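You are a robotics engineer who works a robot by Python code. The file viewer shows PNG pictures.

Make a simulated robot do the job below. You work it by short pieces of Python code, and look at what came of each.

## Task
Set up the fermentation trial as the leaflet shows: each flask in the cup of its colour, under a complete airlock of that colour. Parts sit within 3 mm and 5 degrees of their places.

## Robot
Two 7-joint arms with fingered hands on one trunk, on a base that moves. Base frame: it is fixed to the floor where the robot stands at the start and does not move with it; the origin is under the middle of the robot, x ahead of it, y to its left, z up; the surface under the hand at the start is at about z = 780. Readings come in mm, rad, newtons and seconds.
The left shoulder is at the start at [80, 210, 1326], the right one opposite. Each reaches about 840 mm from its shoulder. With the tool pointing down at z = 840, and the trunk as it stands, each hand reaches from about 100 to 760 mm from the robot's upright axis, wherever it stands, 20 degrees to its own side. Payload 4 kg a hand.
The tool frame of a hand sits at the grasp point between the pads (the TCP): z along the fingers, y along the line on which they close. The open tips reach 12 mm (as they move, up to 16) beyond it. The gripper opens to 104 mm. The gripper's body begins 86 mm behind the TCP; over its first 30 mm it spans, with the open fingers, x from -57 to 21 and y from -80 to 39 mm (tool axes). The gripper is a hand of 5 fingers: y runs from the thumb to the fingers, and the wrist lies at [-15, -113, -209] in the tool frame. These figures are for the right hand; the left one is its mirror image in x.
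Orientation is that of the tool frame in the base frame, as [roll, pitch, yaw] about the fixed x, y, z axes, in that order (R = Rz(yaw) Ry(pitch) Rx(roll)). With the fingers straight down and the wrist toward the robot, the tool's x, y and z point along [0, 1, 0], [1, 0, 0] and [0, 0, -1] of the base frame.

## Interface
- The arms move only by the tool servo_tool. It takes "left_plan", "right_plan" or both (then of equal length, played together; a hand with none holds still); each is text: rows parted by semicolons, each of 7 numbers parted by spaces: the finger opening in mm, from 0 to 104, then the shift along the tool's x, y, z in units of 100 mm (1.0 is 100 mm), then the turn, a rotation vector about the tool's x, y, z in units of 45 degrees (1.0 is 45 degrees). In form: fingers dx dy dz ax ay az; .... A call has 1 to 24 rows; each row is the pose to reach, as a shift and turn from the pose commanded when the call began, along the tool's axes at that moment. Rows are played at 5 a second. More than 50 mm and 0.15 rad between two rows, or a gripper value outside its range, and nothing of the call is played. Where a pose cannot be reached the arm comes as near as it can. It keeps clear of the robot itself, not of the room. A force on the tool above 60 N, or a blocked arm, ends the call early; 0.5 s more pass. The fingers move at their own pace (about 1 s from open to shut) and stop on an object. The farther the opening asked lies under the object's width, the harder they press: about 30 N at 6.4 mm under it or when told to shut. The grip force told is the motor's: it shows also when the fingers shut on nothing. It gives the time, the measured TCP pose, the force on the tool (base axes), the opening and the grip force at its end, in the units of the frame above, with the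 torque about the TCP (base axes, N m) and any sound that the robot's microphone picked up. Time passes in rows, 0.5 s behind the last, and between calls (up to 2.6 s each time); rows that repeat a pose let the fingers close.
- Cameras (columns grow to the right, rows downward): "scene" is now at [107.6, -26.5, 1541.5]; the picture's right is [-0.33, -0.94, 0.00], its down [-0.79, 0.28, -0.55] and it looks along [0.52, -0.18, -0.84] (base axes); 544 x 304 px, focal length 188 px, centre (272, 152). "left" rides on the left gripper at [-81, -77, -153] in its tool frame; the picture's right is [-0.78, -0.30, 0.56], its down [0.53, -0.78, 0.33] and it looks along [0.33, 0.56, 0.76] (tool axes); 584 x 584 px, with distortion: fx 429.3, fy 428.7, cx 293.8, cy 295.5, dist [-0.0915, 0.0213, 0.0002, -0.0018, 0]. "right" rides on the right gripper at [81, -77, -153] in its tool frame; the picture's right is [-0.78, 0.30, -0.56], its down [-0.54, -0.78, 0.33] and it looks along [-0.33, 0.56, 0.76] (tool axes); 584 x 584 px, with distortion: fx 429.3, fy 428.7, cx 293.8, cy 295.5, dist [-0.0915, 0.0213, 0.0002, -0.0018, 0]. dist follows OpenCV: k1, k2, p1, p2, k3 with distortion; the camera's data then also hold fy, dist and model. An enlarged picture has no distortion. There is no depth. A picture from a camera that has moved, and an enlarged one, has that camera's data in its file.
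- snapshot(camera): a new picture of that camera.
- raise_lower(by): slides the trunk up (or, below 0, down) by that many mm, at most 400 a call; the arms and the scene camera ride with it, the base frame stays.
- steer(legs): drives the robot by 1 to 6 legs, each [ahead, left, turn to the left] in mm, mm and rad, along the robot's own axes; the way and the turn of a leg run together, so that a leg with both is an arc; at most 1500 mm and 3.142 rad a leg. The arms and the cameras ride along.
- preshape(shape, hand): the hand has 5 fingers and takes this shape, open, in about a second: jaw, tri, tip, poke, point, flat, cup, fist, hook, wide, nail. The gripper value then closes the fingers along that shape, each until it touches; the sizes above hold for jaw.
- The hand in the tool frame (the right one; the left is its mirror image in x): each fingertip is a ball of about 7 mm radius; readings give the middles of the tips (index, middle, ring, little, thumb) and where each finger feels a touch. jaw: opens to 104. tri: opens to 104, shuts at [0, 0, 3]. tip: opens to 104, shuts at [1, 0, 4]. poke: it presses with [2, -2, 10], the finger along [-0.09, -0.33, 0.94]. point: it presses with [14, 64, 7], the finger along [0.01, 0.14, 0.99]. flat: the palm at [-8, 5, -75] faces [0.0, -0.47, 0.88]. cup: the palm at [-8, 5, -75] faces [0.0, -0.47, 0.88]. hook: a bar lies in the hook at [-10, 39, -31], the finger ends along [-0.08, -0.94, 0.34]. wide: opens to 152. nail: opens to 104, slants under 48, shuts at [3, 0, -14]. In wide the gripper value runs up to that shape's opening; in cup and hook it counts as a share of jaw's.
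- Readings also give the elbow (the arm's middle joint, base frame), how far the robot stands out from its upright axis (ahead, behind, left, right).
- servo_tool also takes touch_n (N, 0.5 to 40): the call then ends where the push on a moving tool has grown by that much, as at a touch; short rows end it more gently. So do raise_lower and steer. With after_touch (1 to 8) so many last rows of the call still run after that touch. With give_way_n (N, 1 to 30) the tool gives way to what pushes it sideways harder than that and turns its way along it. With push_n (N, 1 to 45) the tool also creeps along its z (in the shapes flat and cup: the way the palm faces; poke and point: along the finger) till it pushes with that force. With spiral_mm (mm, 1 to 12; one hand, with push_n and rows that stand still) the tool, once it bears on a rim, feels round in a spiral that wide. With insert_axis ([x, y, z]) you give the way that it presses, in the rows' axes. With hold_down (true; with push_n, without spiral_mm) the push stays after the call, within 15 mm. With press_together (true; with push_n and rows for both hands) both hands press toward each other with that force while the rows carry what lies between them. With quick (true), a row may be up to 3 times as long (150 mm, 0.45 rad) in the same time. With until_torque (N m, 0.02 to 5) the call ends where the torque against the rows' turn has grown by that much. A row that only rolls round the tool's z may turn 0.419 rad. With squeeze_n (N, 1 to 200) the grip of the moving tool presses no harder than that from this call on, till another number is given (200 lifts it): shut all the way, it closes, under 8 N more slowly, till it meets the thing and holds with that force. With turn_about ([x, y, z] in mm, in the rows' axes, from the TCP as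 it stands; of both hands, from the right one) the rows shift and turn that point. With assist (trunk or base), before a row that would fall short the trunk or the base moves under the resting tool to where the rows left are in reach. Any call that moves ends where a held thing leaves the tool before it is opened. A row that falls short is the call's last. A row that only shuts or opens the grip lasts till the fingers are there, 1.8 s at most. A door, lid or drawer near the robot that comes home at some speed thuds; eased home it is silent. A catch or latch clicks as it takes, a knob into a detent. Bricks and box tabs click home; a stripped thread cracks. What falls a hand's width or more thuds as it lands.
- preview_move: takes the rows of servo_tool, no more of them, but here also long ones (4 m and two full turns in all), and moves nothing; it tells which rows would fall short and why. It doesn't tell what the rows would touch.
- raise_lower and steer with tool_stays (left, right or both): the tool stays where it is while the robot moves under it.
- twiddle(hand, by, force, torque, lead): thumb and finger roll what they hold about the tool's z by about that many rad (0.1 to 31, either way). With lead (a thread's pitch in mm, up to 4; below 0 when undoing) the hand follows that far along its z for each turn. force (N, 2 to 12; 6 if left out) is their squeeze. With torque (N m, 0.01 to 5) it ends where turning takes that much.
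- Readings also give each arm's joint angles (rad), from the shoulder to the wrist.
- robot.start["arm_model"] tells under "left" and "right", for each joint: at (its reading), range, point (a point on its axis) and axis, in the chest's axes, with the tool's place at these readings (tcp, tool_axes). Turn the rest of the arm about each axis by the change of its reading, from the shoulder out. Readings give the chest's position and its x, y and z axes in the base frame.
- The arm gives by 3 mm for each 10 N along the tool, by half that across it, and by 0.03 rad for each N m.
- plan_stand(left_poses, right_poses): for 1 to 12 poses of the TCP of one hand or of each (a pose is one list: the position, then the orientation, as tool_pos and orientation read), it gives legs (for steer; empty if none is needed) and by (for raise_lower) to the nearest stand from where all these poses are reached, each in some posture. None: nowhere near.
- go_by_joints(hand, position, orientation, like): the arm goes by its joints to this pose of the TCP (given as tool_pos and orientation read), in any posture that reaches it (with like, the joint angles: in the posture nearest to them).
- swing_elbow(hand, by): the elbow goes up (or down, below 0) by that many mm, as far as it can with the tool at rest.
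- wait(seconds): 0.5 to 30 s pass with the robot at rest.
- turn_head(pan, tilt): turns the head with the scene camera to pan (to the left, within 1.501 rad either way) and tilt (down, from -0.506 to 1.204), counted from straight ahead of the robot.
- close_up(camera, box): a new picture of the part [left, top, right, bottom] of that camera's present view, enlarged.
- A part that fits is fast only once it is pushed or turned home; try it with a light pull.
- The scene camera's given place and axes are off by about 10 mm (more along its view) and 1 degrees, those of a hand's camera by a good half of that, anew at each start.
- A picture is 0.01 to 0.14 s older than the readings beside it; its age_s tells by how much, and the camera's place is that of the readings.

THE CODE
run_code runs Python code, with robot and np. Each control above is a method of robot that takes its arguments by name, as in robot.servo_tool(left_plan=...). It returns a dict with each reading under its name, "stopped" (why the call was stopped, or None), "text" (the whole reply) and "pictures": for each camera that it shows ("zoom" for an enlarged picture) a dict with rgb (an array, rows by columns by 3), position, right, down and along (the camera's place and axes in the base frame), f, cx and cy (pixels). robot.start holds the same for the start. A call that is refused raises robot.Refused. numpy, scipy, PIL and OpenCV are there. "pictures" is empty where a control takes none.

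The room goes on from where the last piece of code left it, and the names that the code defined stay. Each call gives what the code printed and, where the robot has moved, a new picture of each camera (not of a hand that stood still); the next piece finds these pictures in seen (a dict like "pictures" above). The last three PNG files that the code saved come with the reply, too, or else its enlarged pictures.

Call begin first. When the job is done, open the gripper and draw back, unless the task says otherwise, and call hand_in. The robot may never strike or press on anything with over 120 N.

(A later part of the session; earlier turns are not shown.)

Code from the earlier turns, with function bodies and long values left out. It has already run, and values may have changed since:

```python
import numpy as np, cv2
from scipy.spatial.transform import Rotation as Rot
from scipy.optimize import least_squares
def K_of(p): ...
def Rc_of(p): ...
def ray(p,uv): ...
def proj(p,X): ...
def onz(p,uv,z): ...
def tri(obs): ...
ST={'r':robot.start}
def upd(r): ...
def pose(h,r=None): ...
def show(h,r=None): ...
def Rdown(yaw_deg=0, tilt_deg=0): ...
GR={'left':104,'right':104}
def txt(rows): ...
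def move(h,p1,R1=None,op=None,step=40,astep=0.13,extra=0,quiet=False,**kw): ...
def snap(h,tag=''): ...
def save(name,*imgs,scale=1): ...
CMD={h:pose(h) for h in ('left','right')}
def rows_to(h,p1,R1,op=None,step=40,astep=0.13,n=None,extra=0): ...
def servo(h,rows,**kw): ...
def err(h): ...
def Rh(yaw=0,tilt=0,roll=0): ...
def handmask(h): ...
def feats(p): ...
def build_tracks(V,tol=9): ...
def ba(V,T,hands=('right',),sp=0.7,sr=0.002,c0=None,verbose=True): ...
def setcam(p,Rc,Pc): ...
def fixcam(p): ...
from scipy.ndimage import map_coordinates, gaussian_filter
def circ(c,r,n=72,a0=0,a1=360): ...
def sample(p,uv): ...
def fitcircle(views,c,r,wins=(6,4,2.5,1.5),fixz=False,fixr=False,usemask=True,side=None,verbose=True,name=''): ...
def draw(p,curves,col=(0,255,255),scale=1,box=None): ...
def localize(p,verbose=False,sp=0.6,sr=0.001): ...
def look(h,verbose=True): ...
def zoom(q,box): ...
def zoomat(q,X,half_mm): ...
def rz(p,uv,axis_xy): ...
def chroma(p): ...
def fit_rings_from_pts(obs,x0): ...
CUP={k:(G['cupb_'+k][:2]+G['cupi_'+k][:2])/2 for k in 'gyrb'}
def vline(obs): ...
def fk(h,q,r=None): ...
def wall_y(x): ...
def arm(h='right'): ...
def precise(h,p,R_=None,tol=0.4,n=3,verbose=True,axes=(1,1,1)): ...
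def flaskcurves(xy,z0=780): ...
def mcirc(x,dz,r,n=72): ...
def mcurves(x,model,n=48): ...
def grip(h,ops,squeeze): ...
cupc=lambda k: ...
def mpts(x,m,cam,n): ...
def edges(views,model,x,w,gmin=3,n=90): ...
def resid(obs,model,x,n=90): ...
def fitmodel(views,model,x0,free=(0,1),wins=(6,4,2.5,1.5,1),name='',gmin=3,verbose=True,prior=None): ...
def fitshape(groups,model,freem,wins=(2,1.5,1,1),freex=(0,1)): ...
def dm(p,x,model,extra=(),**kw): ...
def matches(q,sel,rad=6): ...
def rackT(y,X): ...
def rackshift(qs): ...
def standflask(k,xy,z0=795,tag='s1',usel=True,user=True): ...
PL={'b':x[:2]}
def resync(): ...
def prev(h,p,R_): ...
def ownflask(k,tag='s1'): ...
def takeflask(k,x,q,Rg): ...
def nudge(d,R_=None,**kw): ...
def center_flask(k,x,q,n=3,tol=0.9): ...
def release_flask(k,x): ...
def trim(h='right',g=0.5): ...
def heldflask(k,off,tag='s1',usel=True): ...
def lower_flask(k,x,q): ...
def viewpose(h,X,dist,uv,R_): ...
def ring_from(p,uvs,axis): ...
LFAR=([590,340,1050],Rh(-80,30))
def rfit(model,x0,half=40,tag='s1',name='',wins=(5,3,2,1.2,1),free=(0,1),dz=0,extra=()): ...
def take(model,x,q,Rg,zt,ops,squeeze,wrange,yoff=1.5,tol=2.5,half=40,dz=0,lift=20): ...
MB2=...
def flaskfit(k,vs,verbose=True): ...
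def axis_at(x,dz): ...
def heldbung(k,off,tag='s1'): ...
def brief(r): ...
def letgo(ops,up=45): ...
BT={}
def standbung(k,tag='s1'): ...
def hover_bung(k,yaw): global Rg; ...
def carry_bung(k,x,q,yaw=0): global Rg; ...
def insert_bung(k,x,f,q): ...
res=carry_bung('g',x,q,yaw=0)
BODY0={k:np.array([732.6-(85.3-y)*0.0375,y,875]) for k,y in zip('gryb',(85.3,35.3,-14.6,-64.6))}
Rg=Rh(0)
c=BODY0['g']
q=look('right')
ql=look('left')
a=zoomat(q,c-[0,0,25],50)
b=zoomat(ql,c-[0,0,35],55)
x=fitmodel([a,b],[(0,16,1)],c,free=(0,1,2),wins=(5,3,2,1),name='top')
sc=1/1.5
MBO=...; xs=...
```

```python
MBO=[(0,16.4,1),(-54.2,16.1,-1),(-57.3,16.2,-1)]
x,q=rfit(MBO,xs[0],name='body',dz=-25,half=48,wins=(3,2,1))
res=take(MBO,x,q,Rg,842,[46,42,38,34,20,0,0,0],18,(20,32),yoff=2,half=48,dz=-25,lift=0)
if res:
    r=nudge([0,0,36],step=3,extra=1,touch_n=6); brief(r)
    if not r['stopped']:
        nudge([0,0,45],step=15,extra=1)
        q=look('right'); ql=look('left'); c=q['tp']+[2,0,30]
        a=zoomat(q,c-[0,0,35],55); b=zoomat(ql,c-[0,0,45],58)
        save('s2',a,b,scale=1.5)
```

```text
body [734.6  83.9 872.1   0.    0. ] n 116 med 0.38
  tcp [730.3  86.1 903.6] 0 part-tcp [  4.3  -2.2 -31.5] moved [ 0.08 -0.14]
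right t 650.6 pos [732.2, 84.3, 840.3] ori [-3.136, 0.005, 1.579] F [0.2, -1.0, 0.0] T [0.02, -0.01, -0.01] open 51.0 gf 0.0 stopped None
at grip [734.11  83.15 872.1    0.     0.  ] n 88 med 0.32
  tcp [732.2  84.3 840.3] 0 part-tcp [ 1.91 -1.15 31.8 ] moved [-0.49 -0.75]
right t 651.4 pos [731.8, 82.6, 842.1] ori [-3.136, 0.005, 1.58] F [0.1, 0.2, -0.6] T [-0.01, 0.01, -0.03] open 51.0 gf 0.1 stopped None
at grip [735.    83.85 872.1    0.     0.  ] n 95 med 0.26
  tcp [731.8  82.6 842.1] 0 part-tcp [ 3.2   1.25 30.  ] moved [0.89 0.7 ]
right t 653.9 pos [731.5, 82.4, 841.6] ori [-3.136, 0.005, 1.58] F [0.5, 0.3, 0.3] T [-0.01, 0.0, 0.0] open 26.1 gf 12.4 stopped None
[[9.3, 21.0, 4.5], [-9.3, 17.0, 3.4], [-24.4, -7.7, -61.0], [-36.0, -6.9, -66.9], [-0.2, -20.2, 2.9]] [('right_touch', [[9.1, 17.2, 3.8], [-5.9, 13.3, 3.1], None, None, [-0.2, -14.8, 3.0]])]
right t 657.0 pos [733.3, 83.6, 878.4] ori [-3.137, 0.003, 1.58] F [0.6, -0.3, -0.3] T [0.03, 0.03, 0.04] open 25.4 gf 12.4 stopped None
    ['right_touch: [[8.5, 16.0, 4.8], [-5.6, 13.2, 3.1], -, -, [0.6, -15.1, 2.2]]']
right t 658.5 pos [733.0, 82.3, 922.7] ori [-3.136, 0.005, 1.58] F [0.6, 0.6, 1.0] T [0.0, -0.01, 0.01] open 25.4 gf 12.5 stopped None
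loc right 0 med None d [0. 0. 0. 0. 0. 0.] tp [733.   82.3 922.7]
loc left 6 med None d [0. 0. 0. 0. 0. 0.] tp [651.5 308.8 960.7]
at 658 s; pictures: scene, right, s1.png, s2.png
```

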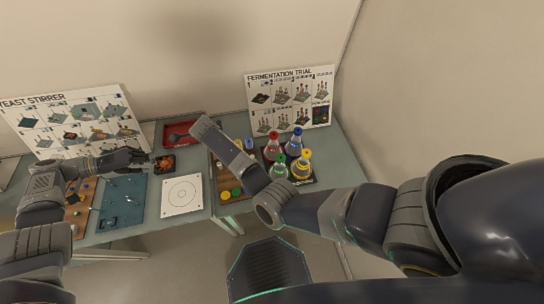

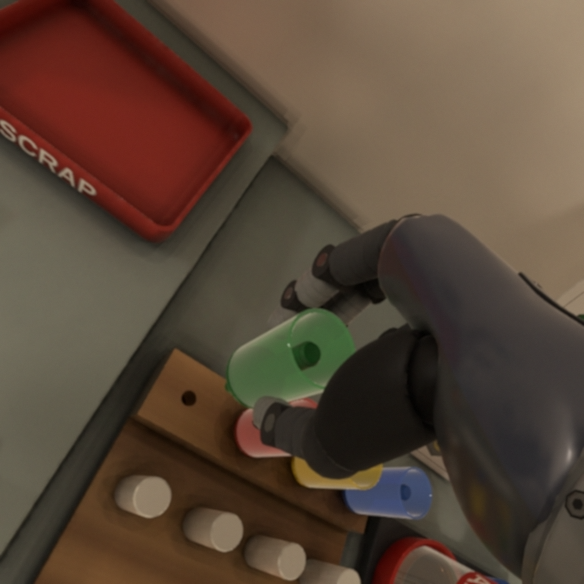

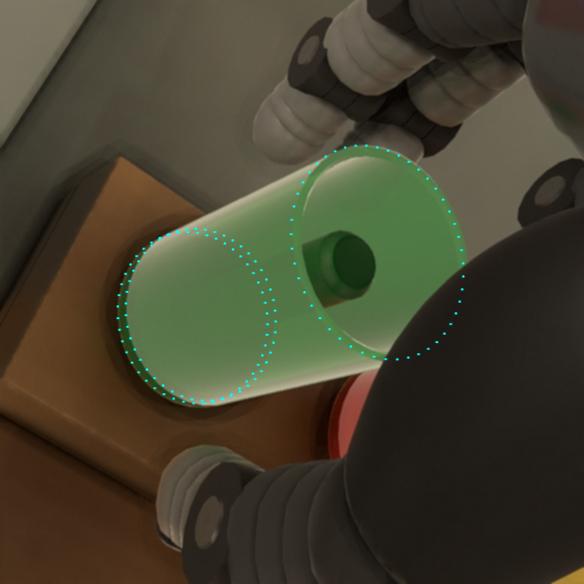

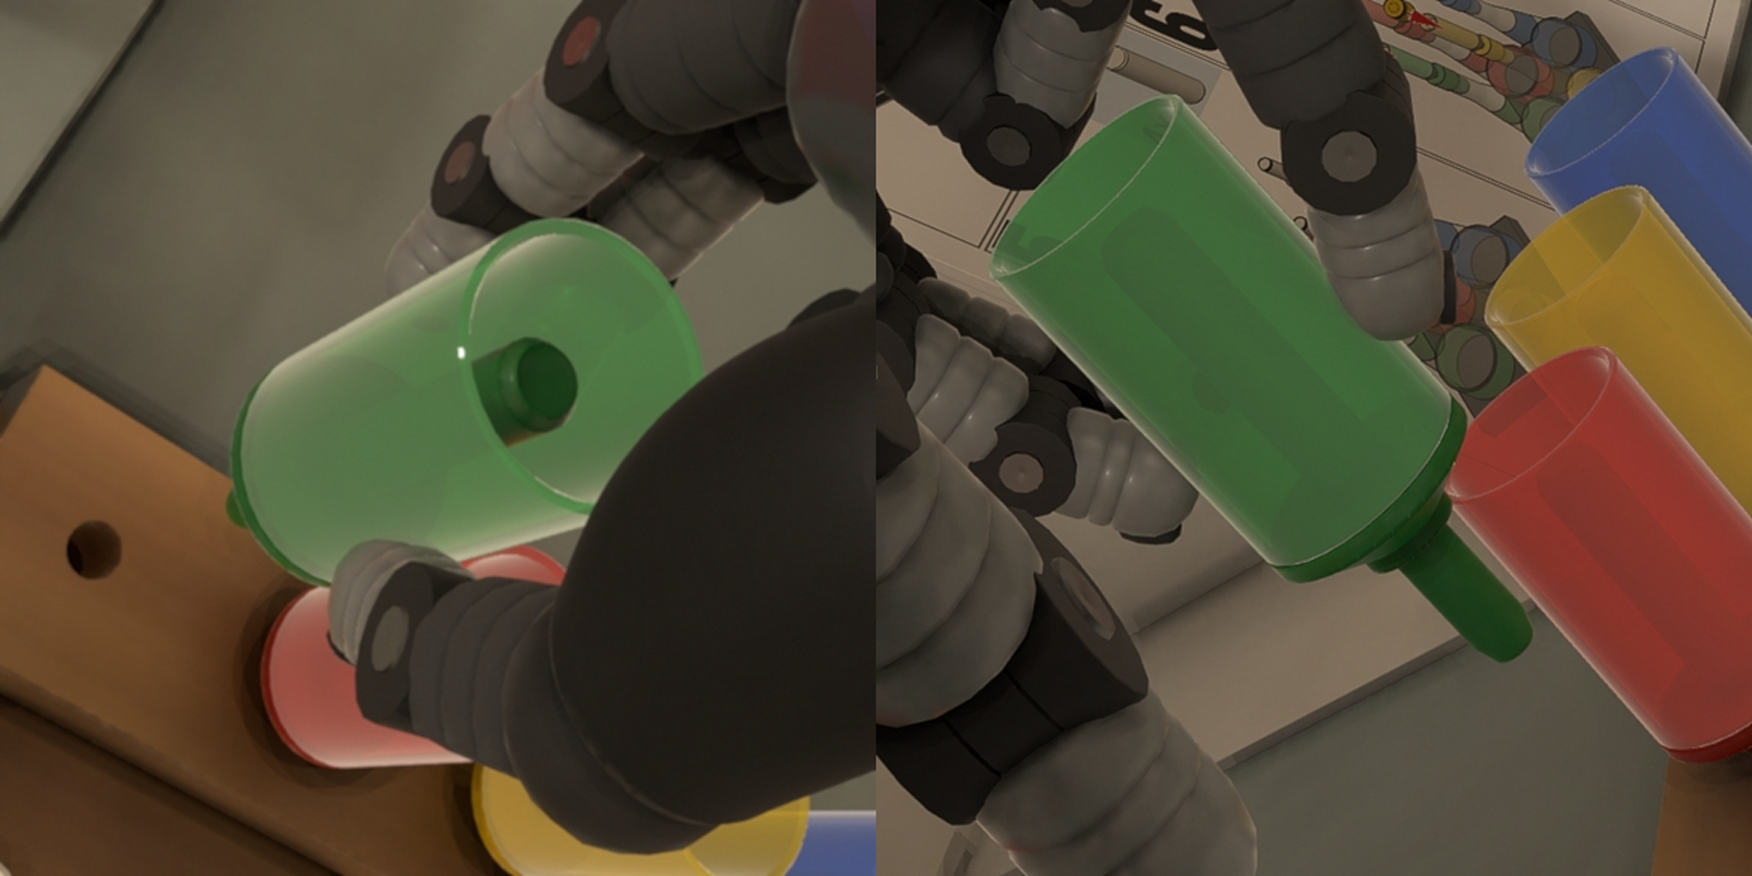

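```python
_mpts=mpts
def mpts(x,m,cam,n):
    if m[2]=='cyl':   # (dz0,r,'cyl',dz1)
        ax=Rot.from_rotvec([x[3]/100,x[4]/100,0]).as_matrix()[:,2]; c=x[:3]+ax*(m[0]+m[3])/2
        v=cam-c; v=v-(v@ax)*ax; D=np.linalg.norm(v); v/=D; w=np.cross(ax,v); r=m[1]; s=r/D
        t=np.linspace(m[0],m[3],n//2)[:,None]
        return np.r_[x[:3]+ax*t+r*(s*v+np.sqrt(1-s*s)*w), x[:3]+ax*t[::-1]+r*(s*v-np.sqrt(1-s*s)*w)],c
    return _mpts(x,m,cam,n)
def edges(views,model,x,w,gmin=3,n=90):
    obs=[]
    for p in views:
        sc=p['f']/429; Hh,Ww=p['rgb'].shape[:2]
        for mi,m in enumerate(model):
            side=m[2]; r=m[1]
            pts,c=mpts(x,m,p['position'],n); d=c-p['position']; d/=np.linalg.norm(d)
            if d@p['along']<0.6: continue
            uv=proj(p,pts); tg=np.roll(uv,-1,0)-np.roll(uv,1,0); nr=np.c_[tg[:,1],-tg[:,0]]; nr/=np.linalg.norm(nr,axis=1,keepdims=True)
            ok=(uv[:,0]>8)&(uv[:,0]<Ww-8)&(uv[:,1]>8)&(uv[:,1]<Hh-8)
            if 'mask' in p: ok&=p['mask'][np.clip(uv[:,1].astype(int),0,Hh-1),np.clip(uv[:,0].astype(int),0,Ww-1)]>0
            ww=1.0
            if side=='cyl':
                ok[[0,n//2-1,n//2,n-1]]=False
            elif side:
                dh=np.r_[d[:2],0]; dh/=np.linalg.norm(dh); ok&=((pts-c)@dh*side>-0.05*r)
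            if ok.sum()<4: continue
            s=np.linspace(-w-0.4,w+0.4,int(10*w)+19)*sc
            I=sample(p,uv[:,None,:]+nr[:,None,:]*s[None,:,None]); Gd=np.linalg.norm(np.gradient(I,axis=1),axis=2)/(s[1]-s[0])*np.sqrt(sc)
            Gd=gaussian_filter(Gd,(0,0.5/(s[1]-s[0])))
            k=np.argmax(Gd,1); g=Gd[np.arange(len(k)),k]; ok&=(k>0)&(k<len(s)-1)&(g>gmin)
            obs.append((p,mi,np.where(ok)[0],uv+nr*s[k][:,None],nr,np.minimum(g/12,1),sc))
    return obs
MBO=[(0,16.4,1),(-54.2,16.1,-1),(-57.3,16.2,-1),(-2,16.3,'cyl',-52)]
x=fitmodel([a,b],MBO,np.r_[q['tp']+[1,1.5,30.5],0,0],free=(0,1,2),wins=(6,4,3),name='b')
x=fitmodel([a,b],MBO,x,free=range(5),wins=(3,2,1.5,1),name='b')
ax_=lambda dz:axis_at(x,dz)[:2]
for uv,dz in [((1450,510),-66),((1372,566),-66),((1445,527),-68),((1403,568),-68),((1525,615),-82),((1478,652),-82),((1532,635),-86),((1500,661),-86),((1518,652),-86)]:
    print(uv,np.array(rz(b,np.array(uv)/1.5-[584,0],ax_(dz)))-[0,x[2]])
M,xs=fitshape([([a,b],x)],MBO+[(-69,4.3,'cyl',-80),(-85,2.3,-1,1)],[(0,1),(1,0),(1,1),(2,0),(2,1),(3,1),(4,1),(5,0),(5,1)],wins=(1.5,1,0.8),freex=range(5)); print(xs[0],xs[0][:3]-q['tp'])
save('s1',dm(a,xs[0],M,scale=1.5),dm(b,xs[0],M,scale=1.5))
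```

```text
b [732.79  85.6  955.74   0.     0.  ] n 414 med 0.78
b [732.57  87.16 955.95  -3.58   0.63] n 390 med 0.23
(1450, 510) [  5.9  -66.95]
(1372, 566) [  6.9  -65.45]
(1445, 527) [  3.8  -68.35]
(1403, 568) [  4.   -68.65]
(1525, 615) [  3.7  -85.85]
(1478, 652) [  4.4  -85.35]
(1532, 635) [  2.5  -88.85]
(1500, 661) [  3.1  -88.65]
(1518, 652) [  0.4  -89.35]
Traceback (most recent call last):
  File "code70", line 39, in <module>
    M,xs=fitshape([([a,b],x)],MBO+[(-69,4.3,'cyl',-80),(-85,2.3,-1,1)],[(0,1),(1,0),(1,1),(2,0),(2,1),(3,1),(4,1),(5,0),(5,1)],wins=(1.5,1,0.8),freex=range(5)); print(xs[0],xs[0][:3]-q['tp'])
         ~~~~~~~~^^^^^^^^^^^^^^^^^^^^^^^^^^^^^^^^^^^^^^^^^^^^^^^^^^^^^^^^^^^^^^^^^^^^^^^^^^^^^^^^^^^^^^^^^^^^^^^^^^^^^^^^^^^^^^^^^^^^^^^^^^^^^^^^^^^^^^^^^^^^^^
  File "code30", line 58, in fitshape
    print([np.round(m,2).tolist() for m in model],[x[:3] for x in xs],'med',np.median(abs(sol.fun))); return model,xs
           ~~~~~~~~^^^^^
numpy._core._exceptions._UFuncNoLoopError: ufunc 'multiply' did not contain a loop with signature matching types (dtype('<U32'), dtype('float64')) -> None
at 658 s; pictures: none, as the robot has not moved
```

```python
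import inspect
def fitshape(groups,model,freem,wins=(2,1.5,1,1),freex=(0,1)):
    model=[list(m) for m in model]; xs=[np.r_[x,np.zeros(5-len(x))].astype(float) for _,x in groups]; fx=list(freex); nf=len(fx)
    for w in wins:
        O=[edges(v,model,x,w) for (v,_),x in zip(groups,xs)]
        def un(y):
            M=[list(m) for m in model]
            for (a,b),v in zip(freem,y): M[a][b]=round(float(v),9)
            X=[x.copy() for x in xs]
            for i,x in enumerate(X): x[fx]=y[len(freem)+nf*i:len(freem)+nf*i+nf]
            return M,X
        def f(y):
            M,X=un(y); return np.concatenate(sum([resid(o,M,x) for o,x in zip(O,X)],[]))
        sol=least_squares(f,np.r_[[model[a][b] for a,b in freem],np.concatenate([x[fx] for x in xs])],loss='cauchy',f_scale=0.2,diff_step=None,jac='3-point'); model,xs=un(sol.x)
    print([[v if isinstance(v,str) else round(v,2) for v in m] for m in model],xs,'med',np.median(abs(sol.fun))); return model,xs
M,xs=fitshape([([a,b],x)],MBO+[(-70,4.0,'cyl',-83),(-88.5,2.0,-1,1)],[(0,1),(1,0),(1,1),(2,0),(2,1),(3,1),(4,1),(5,0),(5,1)],wins=(1.5,1,0.8),freex=range(5)); print(xs[0][:3]-q['tp'])
save('s1',dm(a,xs[0],M,scale=1.5),dm(b,xs[0],M,scale=1.5))
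offO=np.r_[xs[0][:3]-q['tp'],xs[0][3:]]
```

```text
[[0, 16.46, 1], [-53.54, 16.67, -1], [-56.86, 16.46, -1], [-2, 16.47, 'cyl', -52], [-70, 4.37, 'cyl', -83], [-87.03, 2.88, -1, 1]] [array([732.86,  86.76, 955.49,  -3.59,   0.63])] med 0.09436607787988782
[-0.14  4.46 32.79]
at 658 s; pictures: s1.png
```

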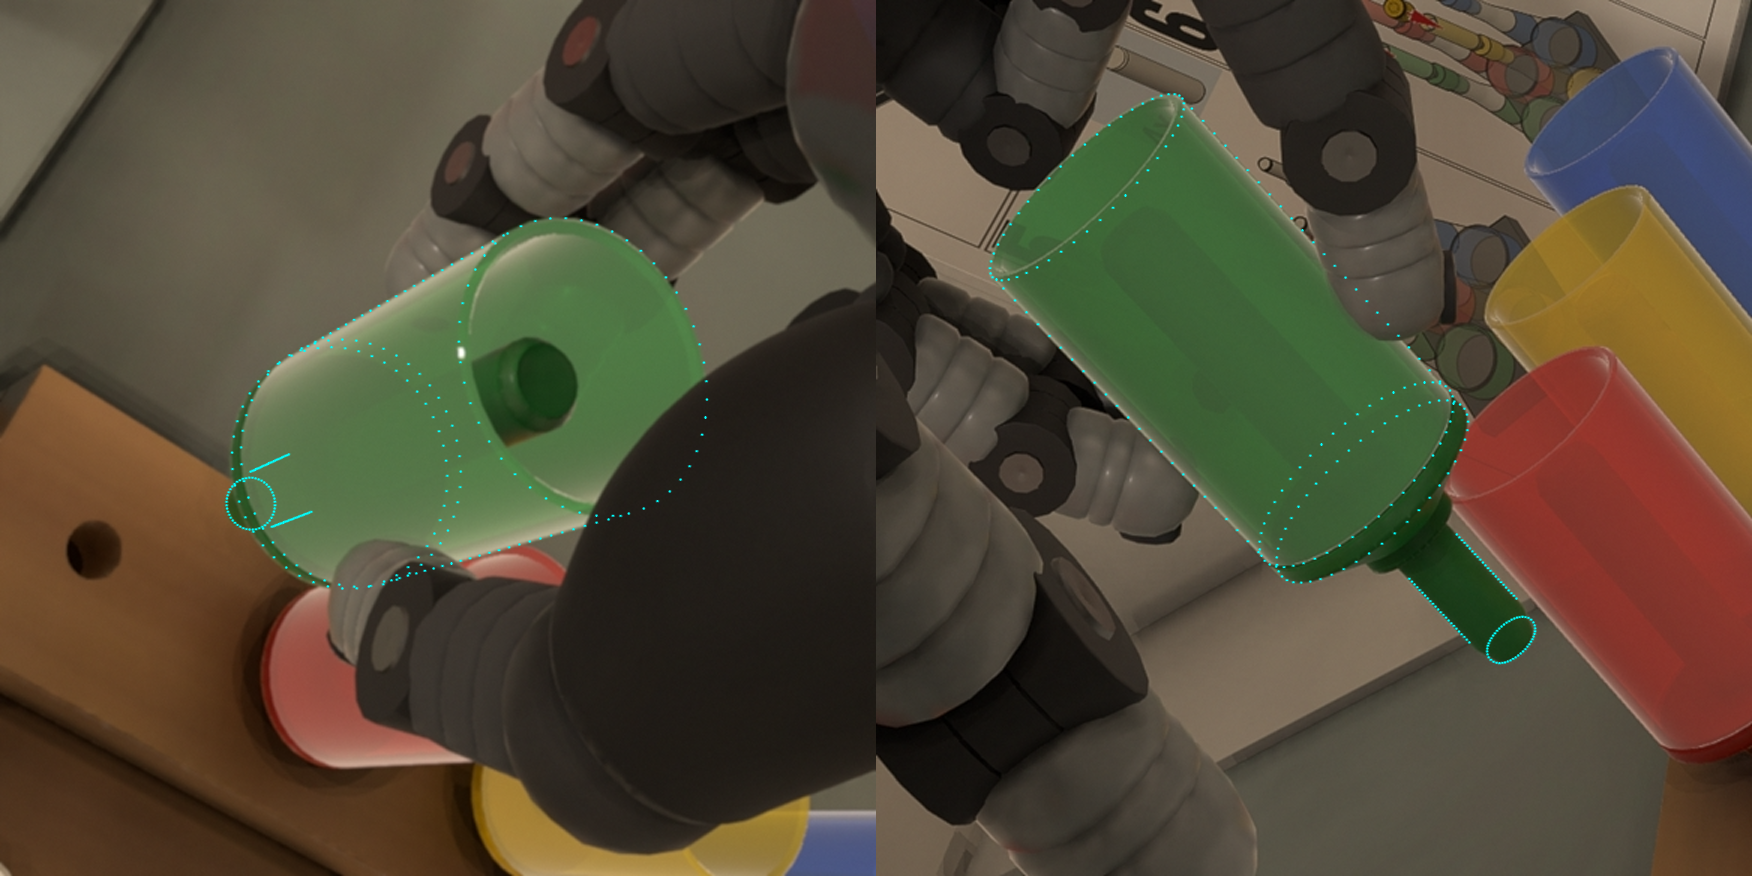

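```python
MBO=[(0,16.46,1),(-53.5,16.6,-1),(-56.9,16.46,-1),(-2,16.47,'cyl',-52)]; MST=[(-70,4.3,'cyl',-83),(-87,2.88,-1,1)]
def bungfit(k,vs):
    return fitmodel(vs,[MB2[0],MB2[2],(-2,19.3,'cyl',-15)],BT[k],free=(0,1,2),wins=(2.5,1.5,1,1),name='  bung '+k,prior=[2,2,1,1,1])
def heldbody(k,off,tag='s1',stem=True):
    q=look('right',False); ql=look('left',False); x0=np.r_[q['tp']+off[:3],off[3:]]
    a=zoomat(q,x0[:3]-[0,0,50],58); b=zoomat(ql,x0[:3]-[0,0,55],66)
    x=fitmodel([a,b],MBO,x0,free=(0,1,2),wins=(5,3,2),verbose=False)
    x=fitmodel([a,b],MBO,x,free=range(5),wins=(2,1.5,1,1),name='body '+k,prior=[3,3,3,3,3])
    fa=zoomat(q,[*PL[k],900],60); fb=zoomat(ql,[*PL[k],915],62)
    f=flaskfit(k,[fa,fb],verbose=False); g=bungfit(k,[fa,fb])
    tgt=np.r_[0.5*(g[:2]+f[:2]+[0.3,-0.4]),g[2]]
    print('  tcp',q['tp'],q['nm'],ql['nm'],'flask',f[:3],'TIP-hole',axis_at(x,-88.5)-tgt,'body-tcp',x[:3]-q['tp'])
    save(tag,dm(a,x,MBO+MST,extra=mcurves(g,MB2[:3])),dm(b,x,MBO+MST,extra=mcurves(g,MB2[:3])),b); return x,tgt,q
def level(x,q,tip_to,dz=-88.5,gain=1.0):
    """turn the hand so that the part stands upright and move its point at dz to tip_to"""
    D=Rot.from_rotvec([-gain*x[3]/100,-gain*x[4]/100,0]).as_matrix(); v=axis_at(x,dz)-q['tp']
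    d=np.array(tip_to)-D@v-q['tp']
    off=np.r_[D@(x[:3]-q['tp']),(1-gain)*x[3:]]
    return d,D@CMD['right'][1],off
k='g'
move('left',*LFAR,quiet=True)
p=CMD['right'][0]; move('right',[p[0],p[1],1035],None,step=25,quiet=True); trim(g=0.3)
D=Rot.from_rotvec([-offO[3]/100,-offO[4]/100,0]).as_matrix(); Rg=D@CMD['right'][1]; offO=np.r_[D@offO[:3],0,0]
move('right',[*(BT[k][:2]-offO[:2]),1035],Rg,step=30,quiet=True); trim(g=0.3)
move('right',[*(BT[k][:2]-offO[:2]),1018],Rg,step=8,extra=1); arm()
LOBS={'b':([620,30,1040],Rh(-80,32)),'r':([615,120,1040],Rh(-80,32)),'g':([505,125,1040],Rh(-80,32)),'y':([440,10,1050],Rh(-62,32))}
move('left',*LOBS[k],extra=1,quiet=True)
x,tgt,q=heldbody(k,offO)
```

```text
right t 665.1 pos [561.0, -161.8, 1017.6] ori [3.134, -0.034, 1.572] F [-0.2, -0.8, -0.4] T [0.01, -0.04, 0.0] open 24.8 gf 11.8 stopped None
right q [-0.634, 0.007, 0.531, 2.059, -0.037, -1.408, 0.103] elbow [ 190. -210. 1066.] wrist [ 443. -185. 1226.] wall gap of joint centres 348 stands out [518.0, 270.0, 595.0, 299.0] chest z 1366.2
body g [ 562.58 -162.52 1049.89    3.43   -1.09] n 388 med 0.2
  bung g [ 562.29 -160.06  952.07    0.      0.  ] n 329 med 0.19
  tcp [ 562.19 -163.23 1019.42] 240 11 flask [ 562.03 -159.78  794.69] TIP-hole [1.23 0.64 9.38] body-tcp [ 0.38  0.71 30.47]
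at 667 s; pictures: scene, right, left, s1.png
```

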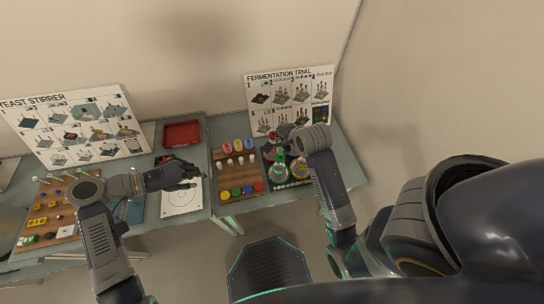

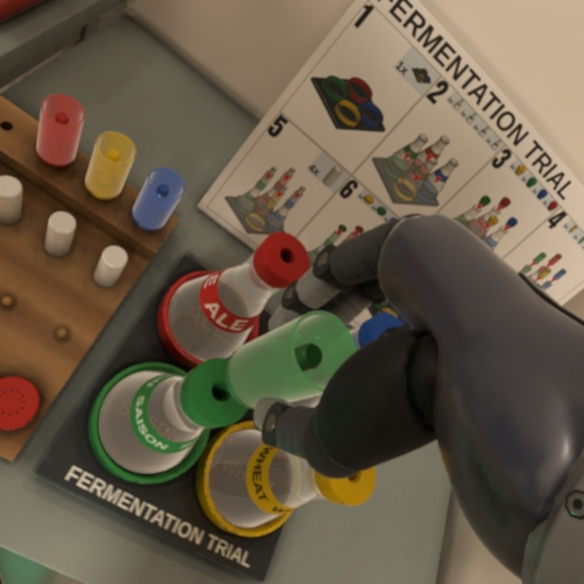

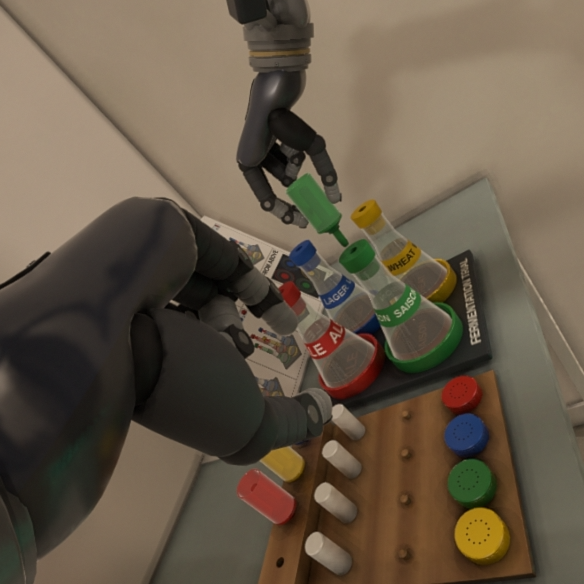

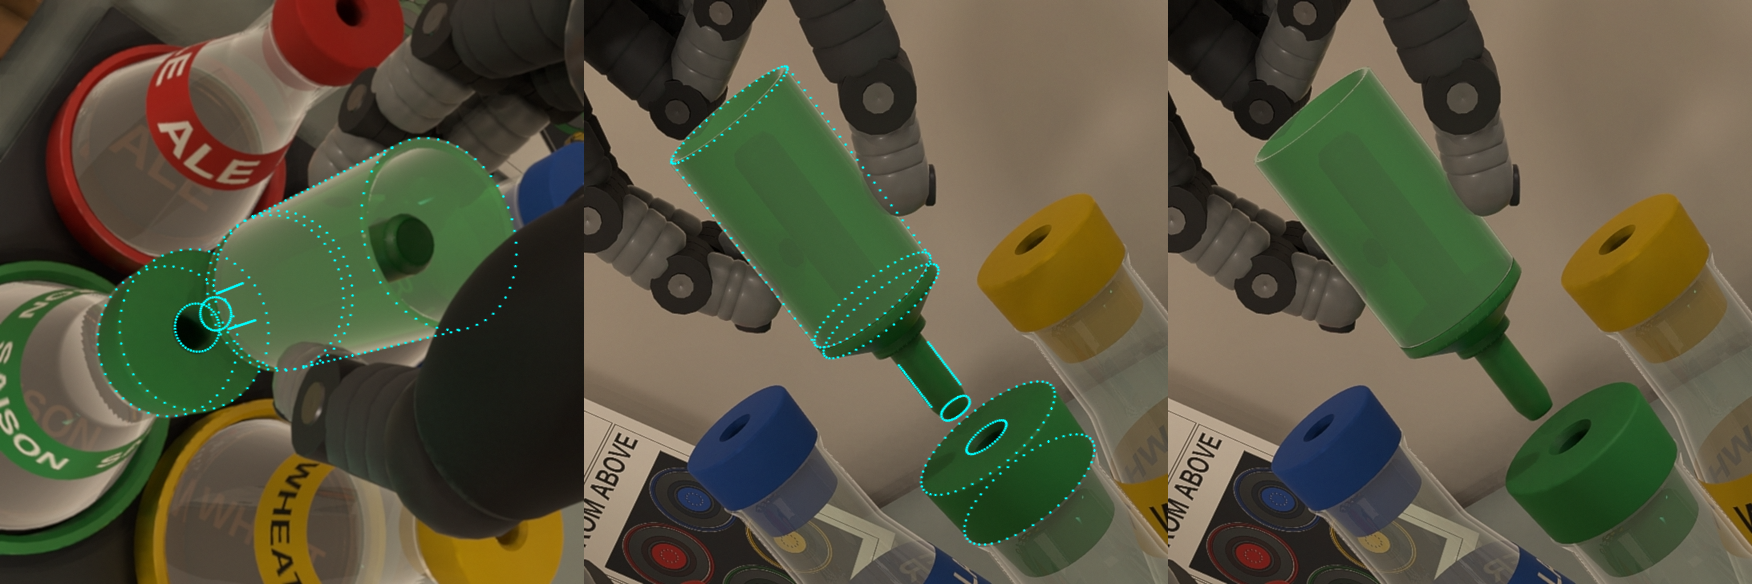

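```python
def boost(p,g=2.2):
    q=dict(p); q.pop('f32',None); q['rgb']=np.clip(255*(p['rgb']/255.)**0.7*1.3,0,255).astype(np.uint8); return q
q=look('right'); ql=look('left')
a=zoomat(q,axis_at(x,-75),22); a2=zoomat(q,axis_at(x,-28),42)
save('s1',boost(a),dm(boost(a),x,MBO+MST),dm(boost(a2),x,MBO+MST))
for fr in ([0,1,2,3,4],):
    print(fitmodel([a2,a],MBO+MST[1:],x,free=fr,wins=(2,1.5,1),prior=[3,3,3,3,3],gmin=1.5))
print(ST['r']['right_touch'])
```

```text
loc right 251 med 0.15 d [ 1.11  1.09  1.02 -0.04 -0.07 -0.43] tp [ 562.21 -163.21 1019.42]
loc left 12 med 0.37 d [ 0.8   0.22 -0.04  0.14 -0.1   0.21] tp [ 507.1   124.62 1041.26]
 [ 562.45 -162.44 1050.02    3.3    -1.2 ] n 391 med 0.11
[ 562.45 -162.44 1050.02    3.3    -1.2 ]
[[8.3, 15.7, 3.7], [-6.8, 13.0, 3.7], None, None, [-0.8, -14.2, 2.7]]
at 667 s; pictures: s1.png
```

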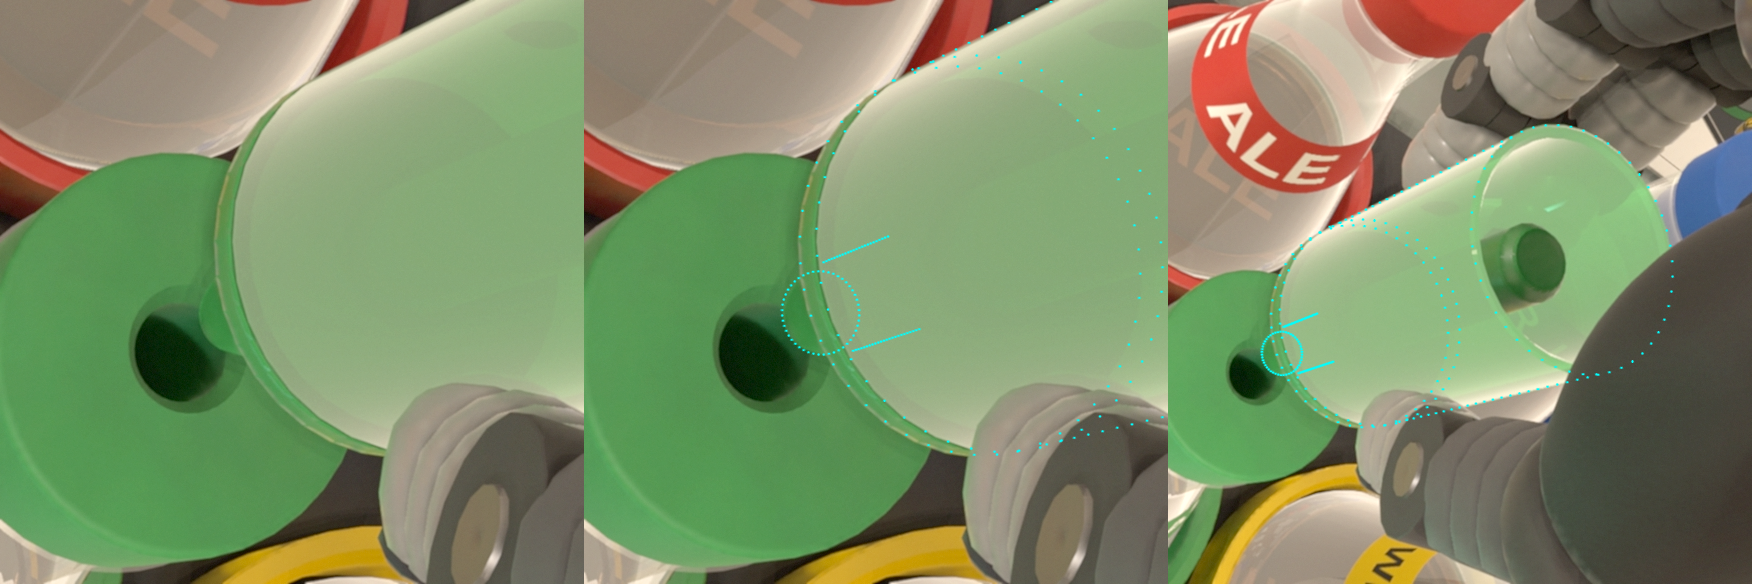

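```python
def align_body(k,x,tgt,q,n=5,h=2.5):
    for i in range(n):
        e=axis_at(x,-88.5)-tgt
        if np.linalg.norm(e[:2])<0.9 and 0.5<e[2]<4.5 and np.linalg.norm(x[3:])<2.5: break
        d,Rn,off=level(x,q,tgt+[0,0,h],gain=0.8 if np.linalg.norm(x[3:])>1.5 else 0)
        nudge(d*[0.9,0.9,1],Rn,step=3,extra=1,quiet=True); x,tgt,q=heldbody(k,off)
    return x,tgt,q
x,tgt,q=align_body('g',x,tgt,q)
```

```text
body g [ 563.62 -160.41 1042.      1.07    0.26] n 381 med 0.2
  bung g [ 562.48 -160.05  952.06    0.      0.  ] n 331 med 0.19
  tcp [ 561.89 -162.66 1010.37] 253 12 flask [ 562.1  -159.75  794.71] TIP-hole [0.95 0.65 1.45] body-tcp [ 1.73  2.26 31.64]
body g [ 562.32 -160.46 1042.32    0.99    0.1 ] n 391 med 0.2
  bung g [ 562.4 -160.1  952.     0.     0. ] n 327 med 0.12
  tcp [ 561.59 -161.68 1011.33] 269 13 flask [ 562.06 -159.77  794.65] TIP-hole [-0.15  0.55  1.82] body-tcp [ 0.73  1.22 30.99]
at 669 s; pictures: scene, right, s1.png
```

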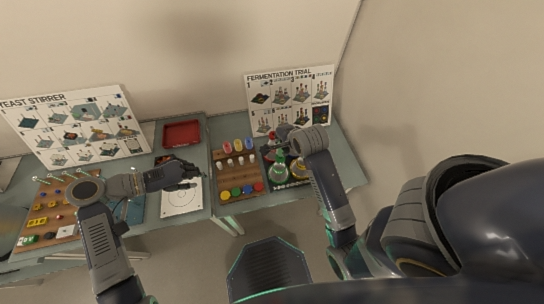

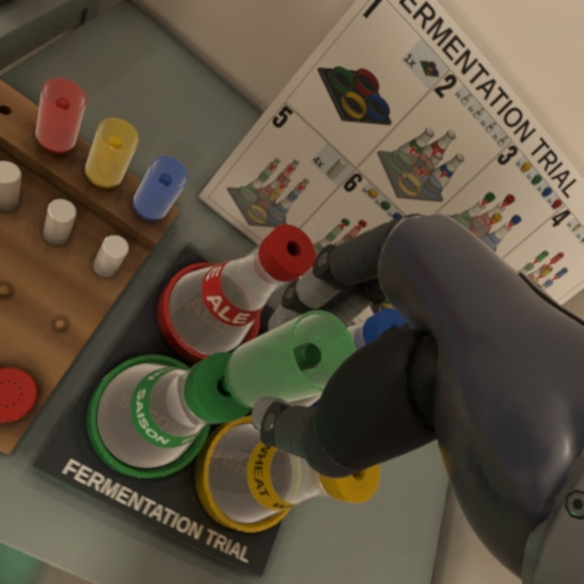

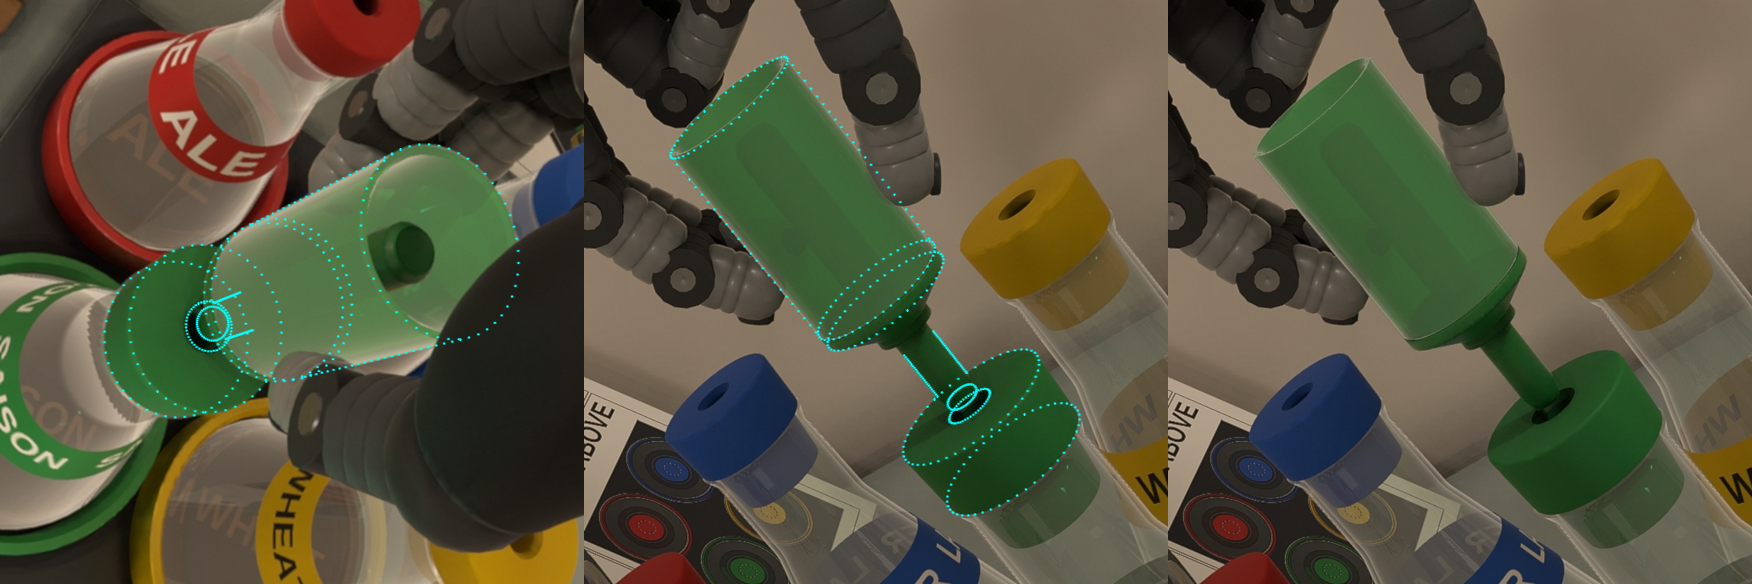

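```python
r=nudge([0,-0.2,-25],step=1.5,touch_n=4); brief(r)
x,tgt,q=heldbody('g',np.r_[x[:3]-q['tp'],0,0]); r=upd(robot.wait(seconds=0.5)); print(r['right_mean force'])
```

```text
right t 673.1 pos [561.1, -162.9, 985.8] ori [-3.14, -0.009, 1.573] F [0.4, 0.2, 0.5] T [-0.02, 0.0, -0.01] open 24.7 gf 12.2 stopped None
    ['right_touch: [[7.9, 16.1, 3.6], [-6.1, 12.1, 4.2], -, -, [0.1, -14.5, 3.2]]']
body g [ 563.49 -161.49 1017.73    2.09    1.19] n 395 med 0.2
  bung g [ 562.64 -160.21  951.88    0.      0.  ] n 327 med 0.2
  tcp [ 561.42 -162.51  986.29] 244 14 flask [ 562.18 -159.78  794.57] TIP-hole [ -0.12   0.56 -22.63] body-tcp [ 2.07  1.02 31.43]
[-0.25, -0.22, 1.03]
at 674 s; pictures: scene, right, s1.png
```

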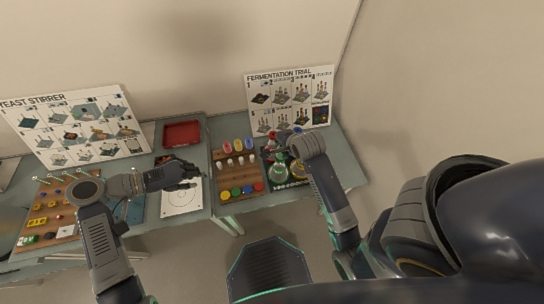

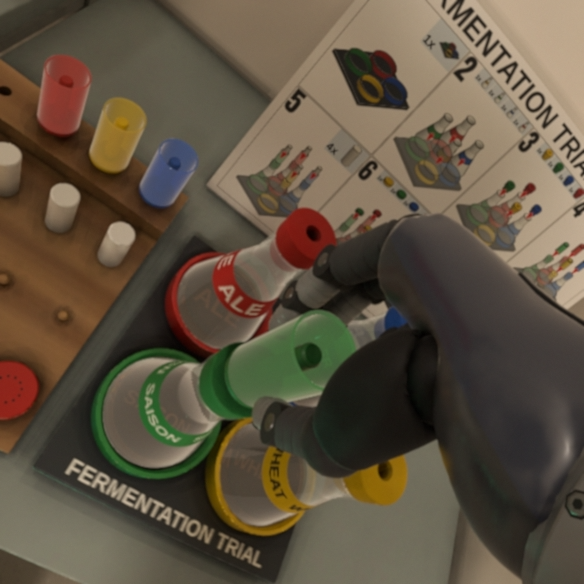

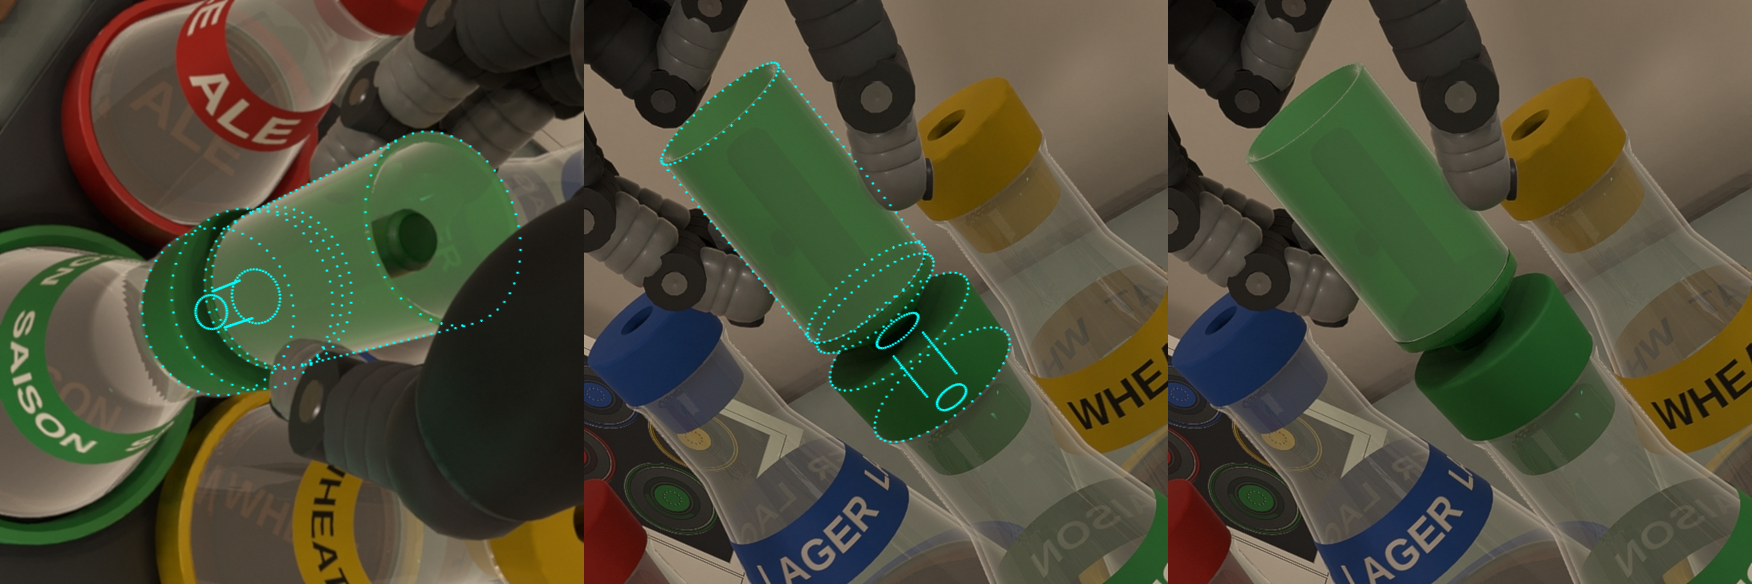

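```python
def press(Fs,n=8):
    for F in Fs:
        r=servo('right',[[GR['right'],0,0,0,0,0,0]]*n,push_n=F); show('right'); brief(r); s=('snap' in r['text']) or ('click' in r['text'])
        m=pose('right')
        r2=nudge([0,0,0.6*F],step=1.5,extra=2,quiet=True); print('   relieved',r2['right_mean force'],r2['right_tool_pos']); trim(g=1.0)
        if s: return True
        if r['stopped']: return False
    return False
ok=press((8,12)); print(ok)
x,tgt,q=heldbody('g',np.r_[x[:3]-q['tp'],0,0])
```

```text
right t 675.5 pos [561.7, -163.2, 984.8] ori [3.139, -0.008, 1.572] F [-1.4, -0.4, 8.9] T [0.0, 0.01, -0.05] open 24.7 gf 17.7 stopped None
    ['right_mean force: [-1.33, -0.17, 6.91]', 'right_touch: [[8.8, 15.8, 2.4], [-6.5, 12.0, 4.6], -, -, [0.4, -16.5, 2.6]]', 'heard: snap']
   relieved [0.44, -0.99, 0.05] [561.0, -161.7, 987.4]
True
body g [ 562.73 -159.9  1018.08    0.13    0.66] n 393 med 0.2
  bung g [ 562.65 -160.22  951.97    0.      0.  ] n 319 med 0.2
  tcp [ 561.56 -161.63  987.52] 258 11 flask [ 562.28 -160.04  794.57] TIP-hole [ -0.48   0.55 -22.39] body-tcp [ 1.17  1.73 30.56]
at 677 s; pictures: scene, s1.png
```

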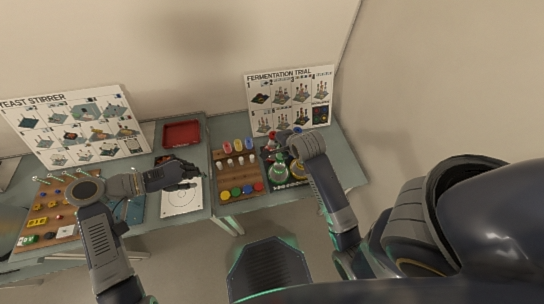

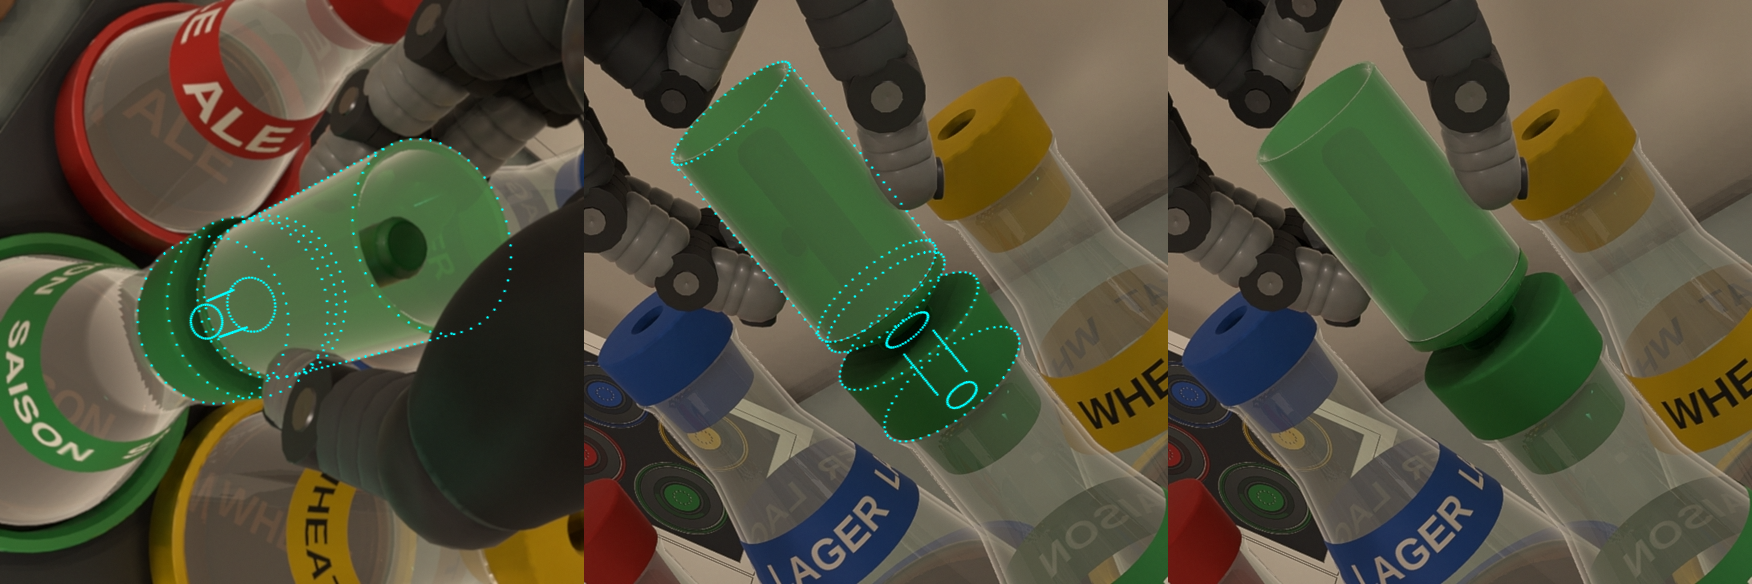

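```python
OT={}
def standbody(k,tag='s1'):
    q=look('right',False); ql=look('left',False); x0=np.r_[BT[k][:2],1018]
    a=zoomat(q,x0-[0,0,35],48); b=zoomat(ql,x0-[0,0,45],62)
    x=fitmodel([a,b],MBO,x0,free=(0,1,2),wins=(4,3,2),verbose=False)
    x=fitmodel([a,b],MBO,x,free=range(5),wins=(1.5,1,1),name='body '+k,prior=[3,3,3,3,3])
    fa=zoomat(q,[*PL[k],900],60); fb=zoomat(ql,[*PL[k],915],62)
    f=flaskfit(k,[fa,fb],verbose=False); g=bungfit(k,[fa,fb]); PL[k]=f[:2]; BT[k]=g[:3]; OT[k]=x[:3]; print('  flask-cup',f[:2]-CUP[k],'body-bung',x[:3]-g[:3])
    save(tag,dm(a,x,MBO),dm(b,x,MBO),b); return x
letgo((26,32,40,48,52,52),up=65); standbody('g')
def hover_body(k,yaw=0):
    global Rg
    move('left',*LFAR,quiet=True); Rg=Rh(yaw); c=BODY0[k].copy(); c[2]=872; t=c[:2]-2*Rg[:2,1]
    p=CMD['right'][0]; move('right',[p[0],p[1],max(p[2],1052)],None,op=50,quiet=True)
    move('right',[*t,1052],Rg,quiet=True); trim(g=0.3)
    move('right',[*t,950],Rg,quiet=True); trim(g=0.3)
    move('right',[*t,903],Rg,step=16,extra=1); arm()
    return rfit(MBO,c,name='body',tag='s2',dz=-25,half=48)
x,q=hover_body('y')
```

```text
right t 679.2 pos [561.0, -161.6, 987.5] ori [-3.141, -0.009, 1.571] F [-0.2, -0.3, -0.4] T [-0.01, 0.02, 0.04] open 50.7 gf 0.1 stopped None
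    ['right_mean force: [-0.08, -0.15, 0.11]']
right t 681.0 pos [561.2, -164.4, 1051.4] ori [3.141, -0.009, 1.571] F [0.1, -0.5, 0.1] T [0.03, 0.0, 0.0] open 50.7 gf 0.0 stopped None
body g [ 562.46 -160.08 1018.05    0.2     0.03] n 447 med 0.11
  bung g [ 562.78 -160.15  951.93    0.      0.  ] n 336 med 0.21
  flask-cup [1.14 0.09] body-bung [-0.32  0.07 66.13]
right t 688.1 pos [725.3, -15.3, 901.3] ori [-3.14, 0.001, 1.573] F [0.3, 0.6, 1.0] T [-0.01, 0.02, -0.01] open 50.2 gf 0.0 stopped None
right q [-0.623, 0.567, 0.37, 0.998, -0.428, -0.925, 0.389] elbow [ 323. -119. 1102.] wrist [ 611.  -30. 1111.] wall gap of joint centres 351 stands out [663.0, 270.0, 597.0, 298.0] chest z 1365.3
body [731.04 -15.95 872.     0.     0.  ] n 187 med 0.21
  tcp [725.3 -15.3 901.3] 3 part-tcp [  5.74  -0.65 -29.3 ] moved [ 2.18 -1.35]
at 688 s; pictures: scene, right, left, s1.png, s2.png
```

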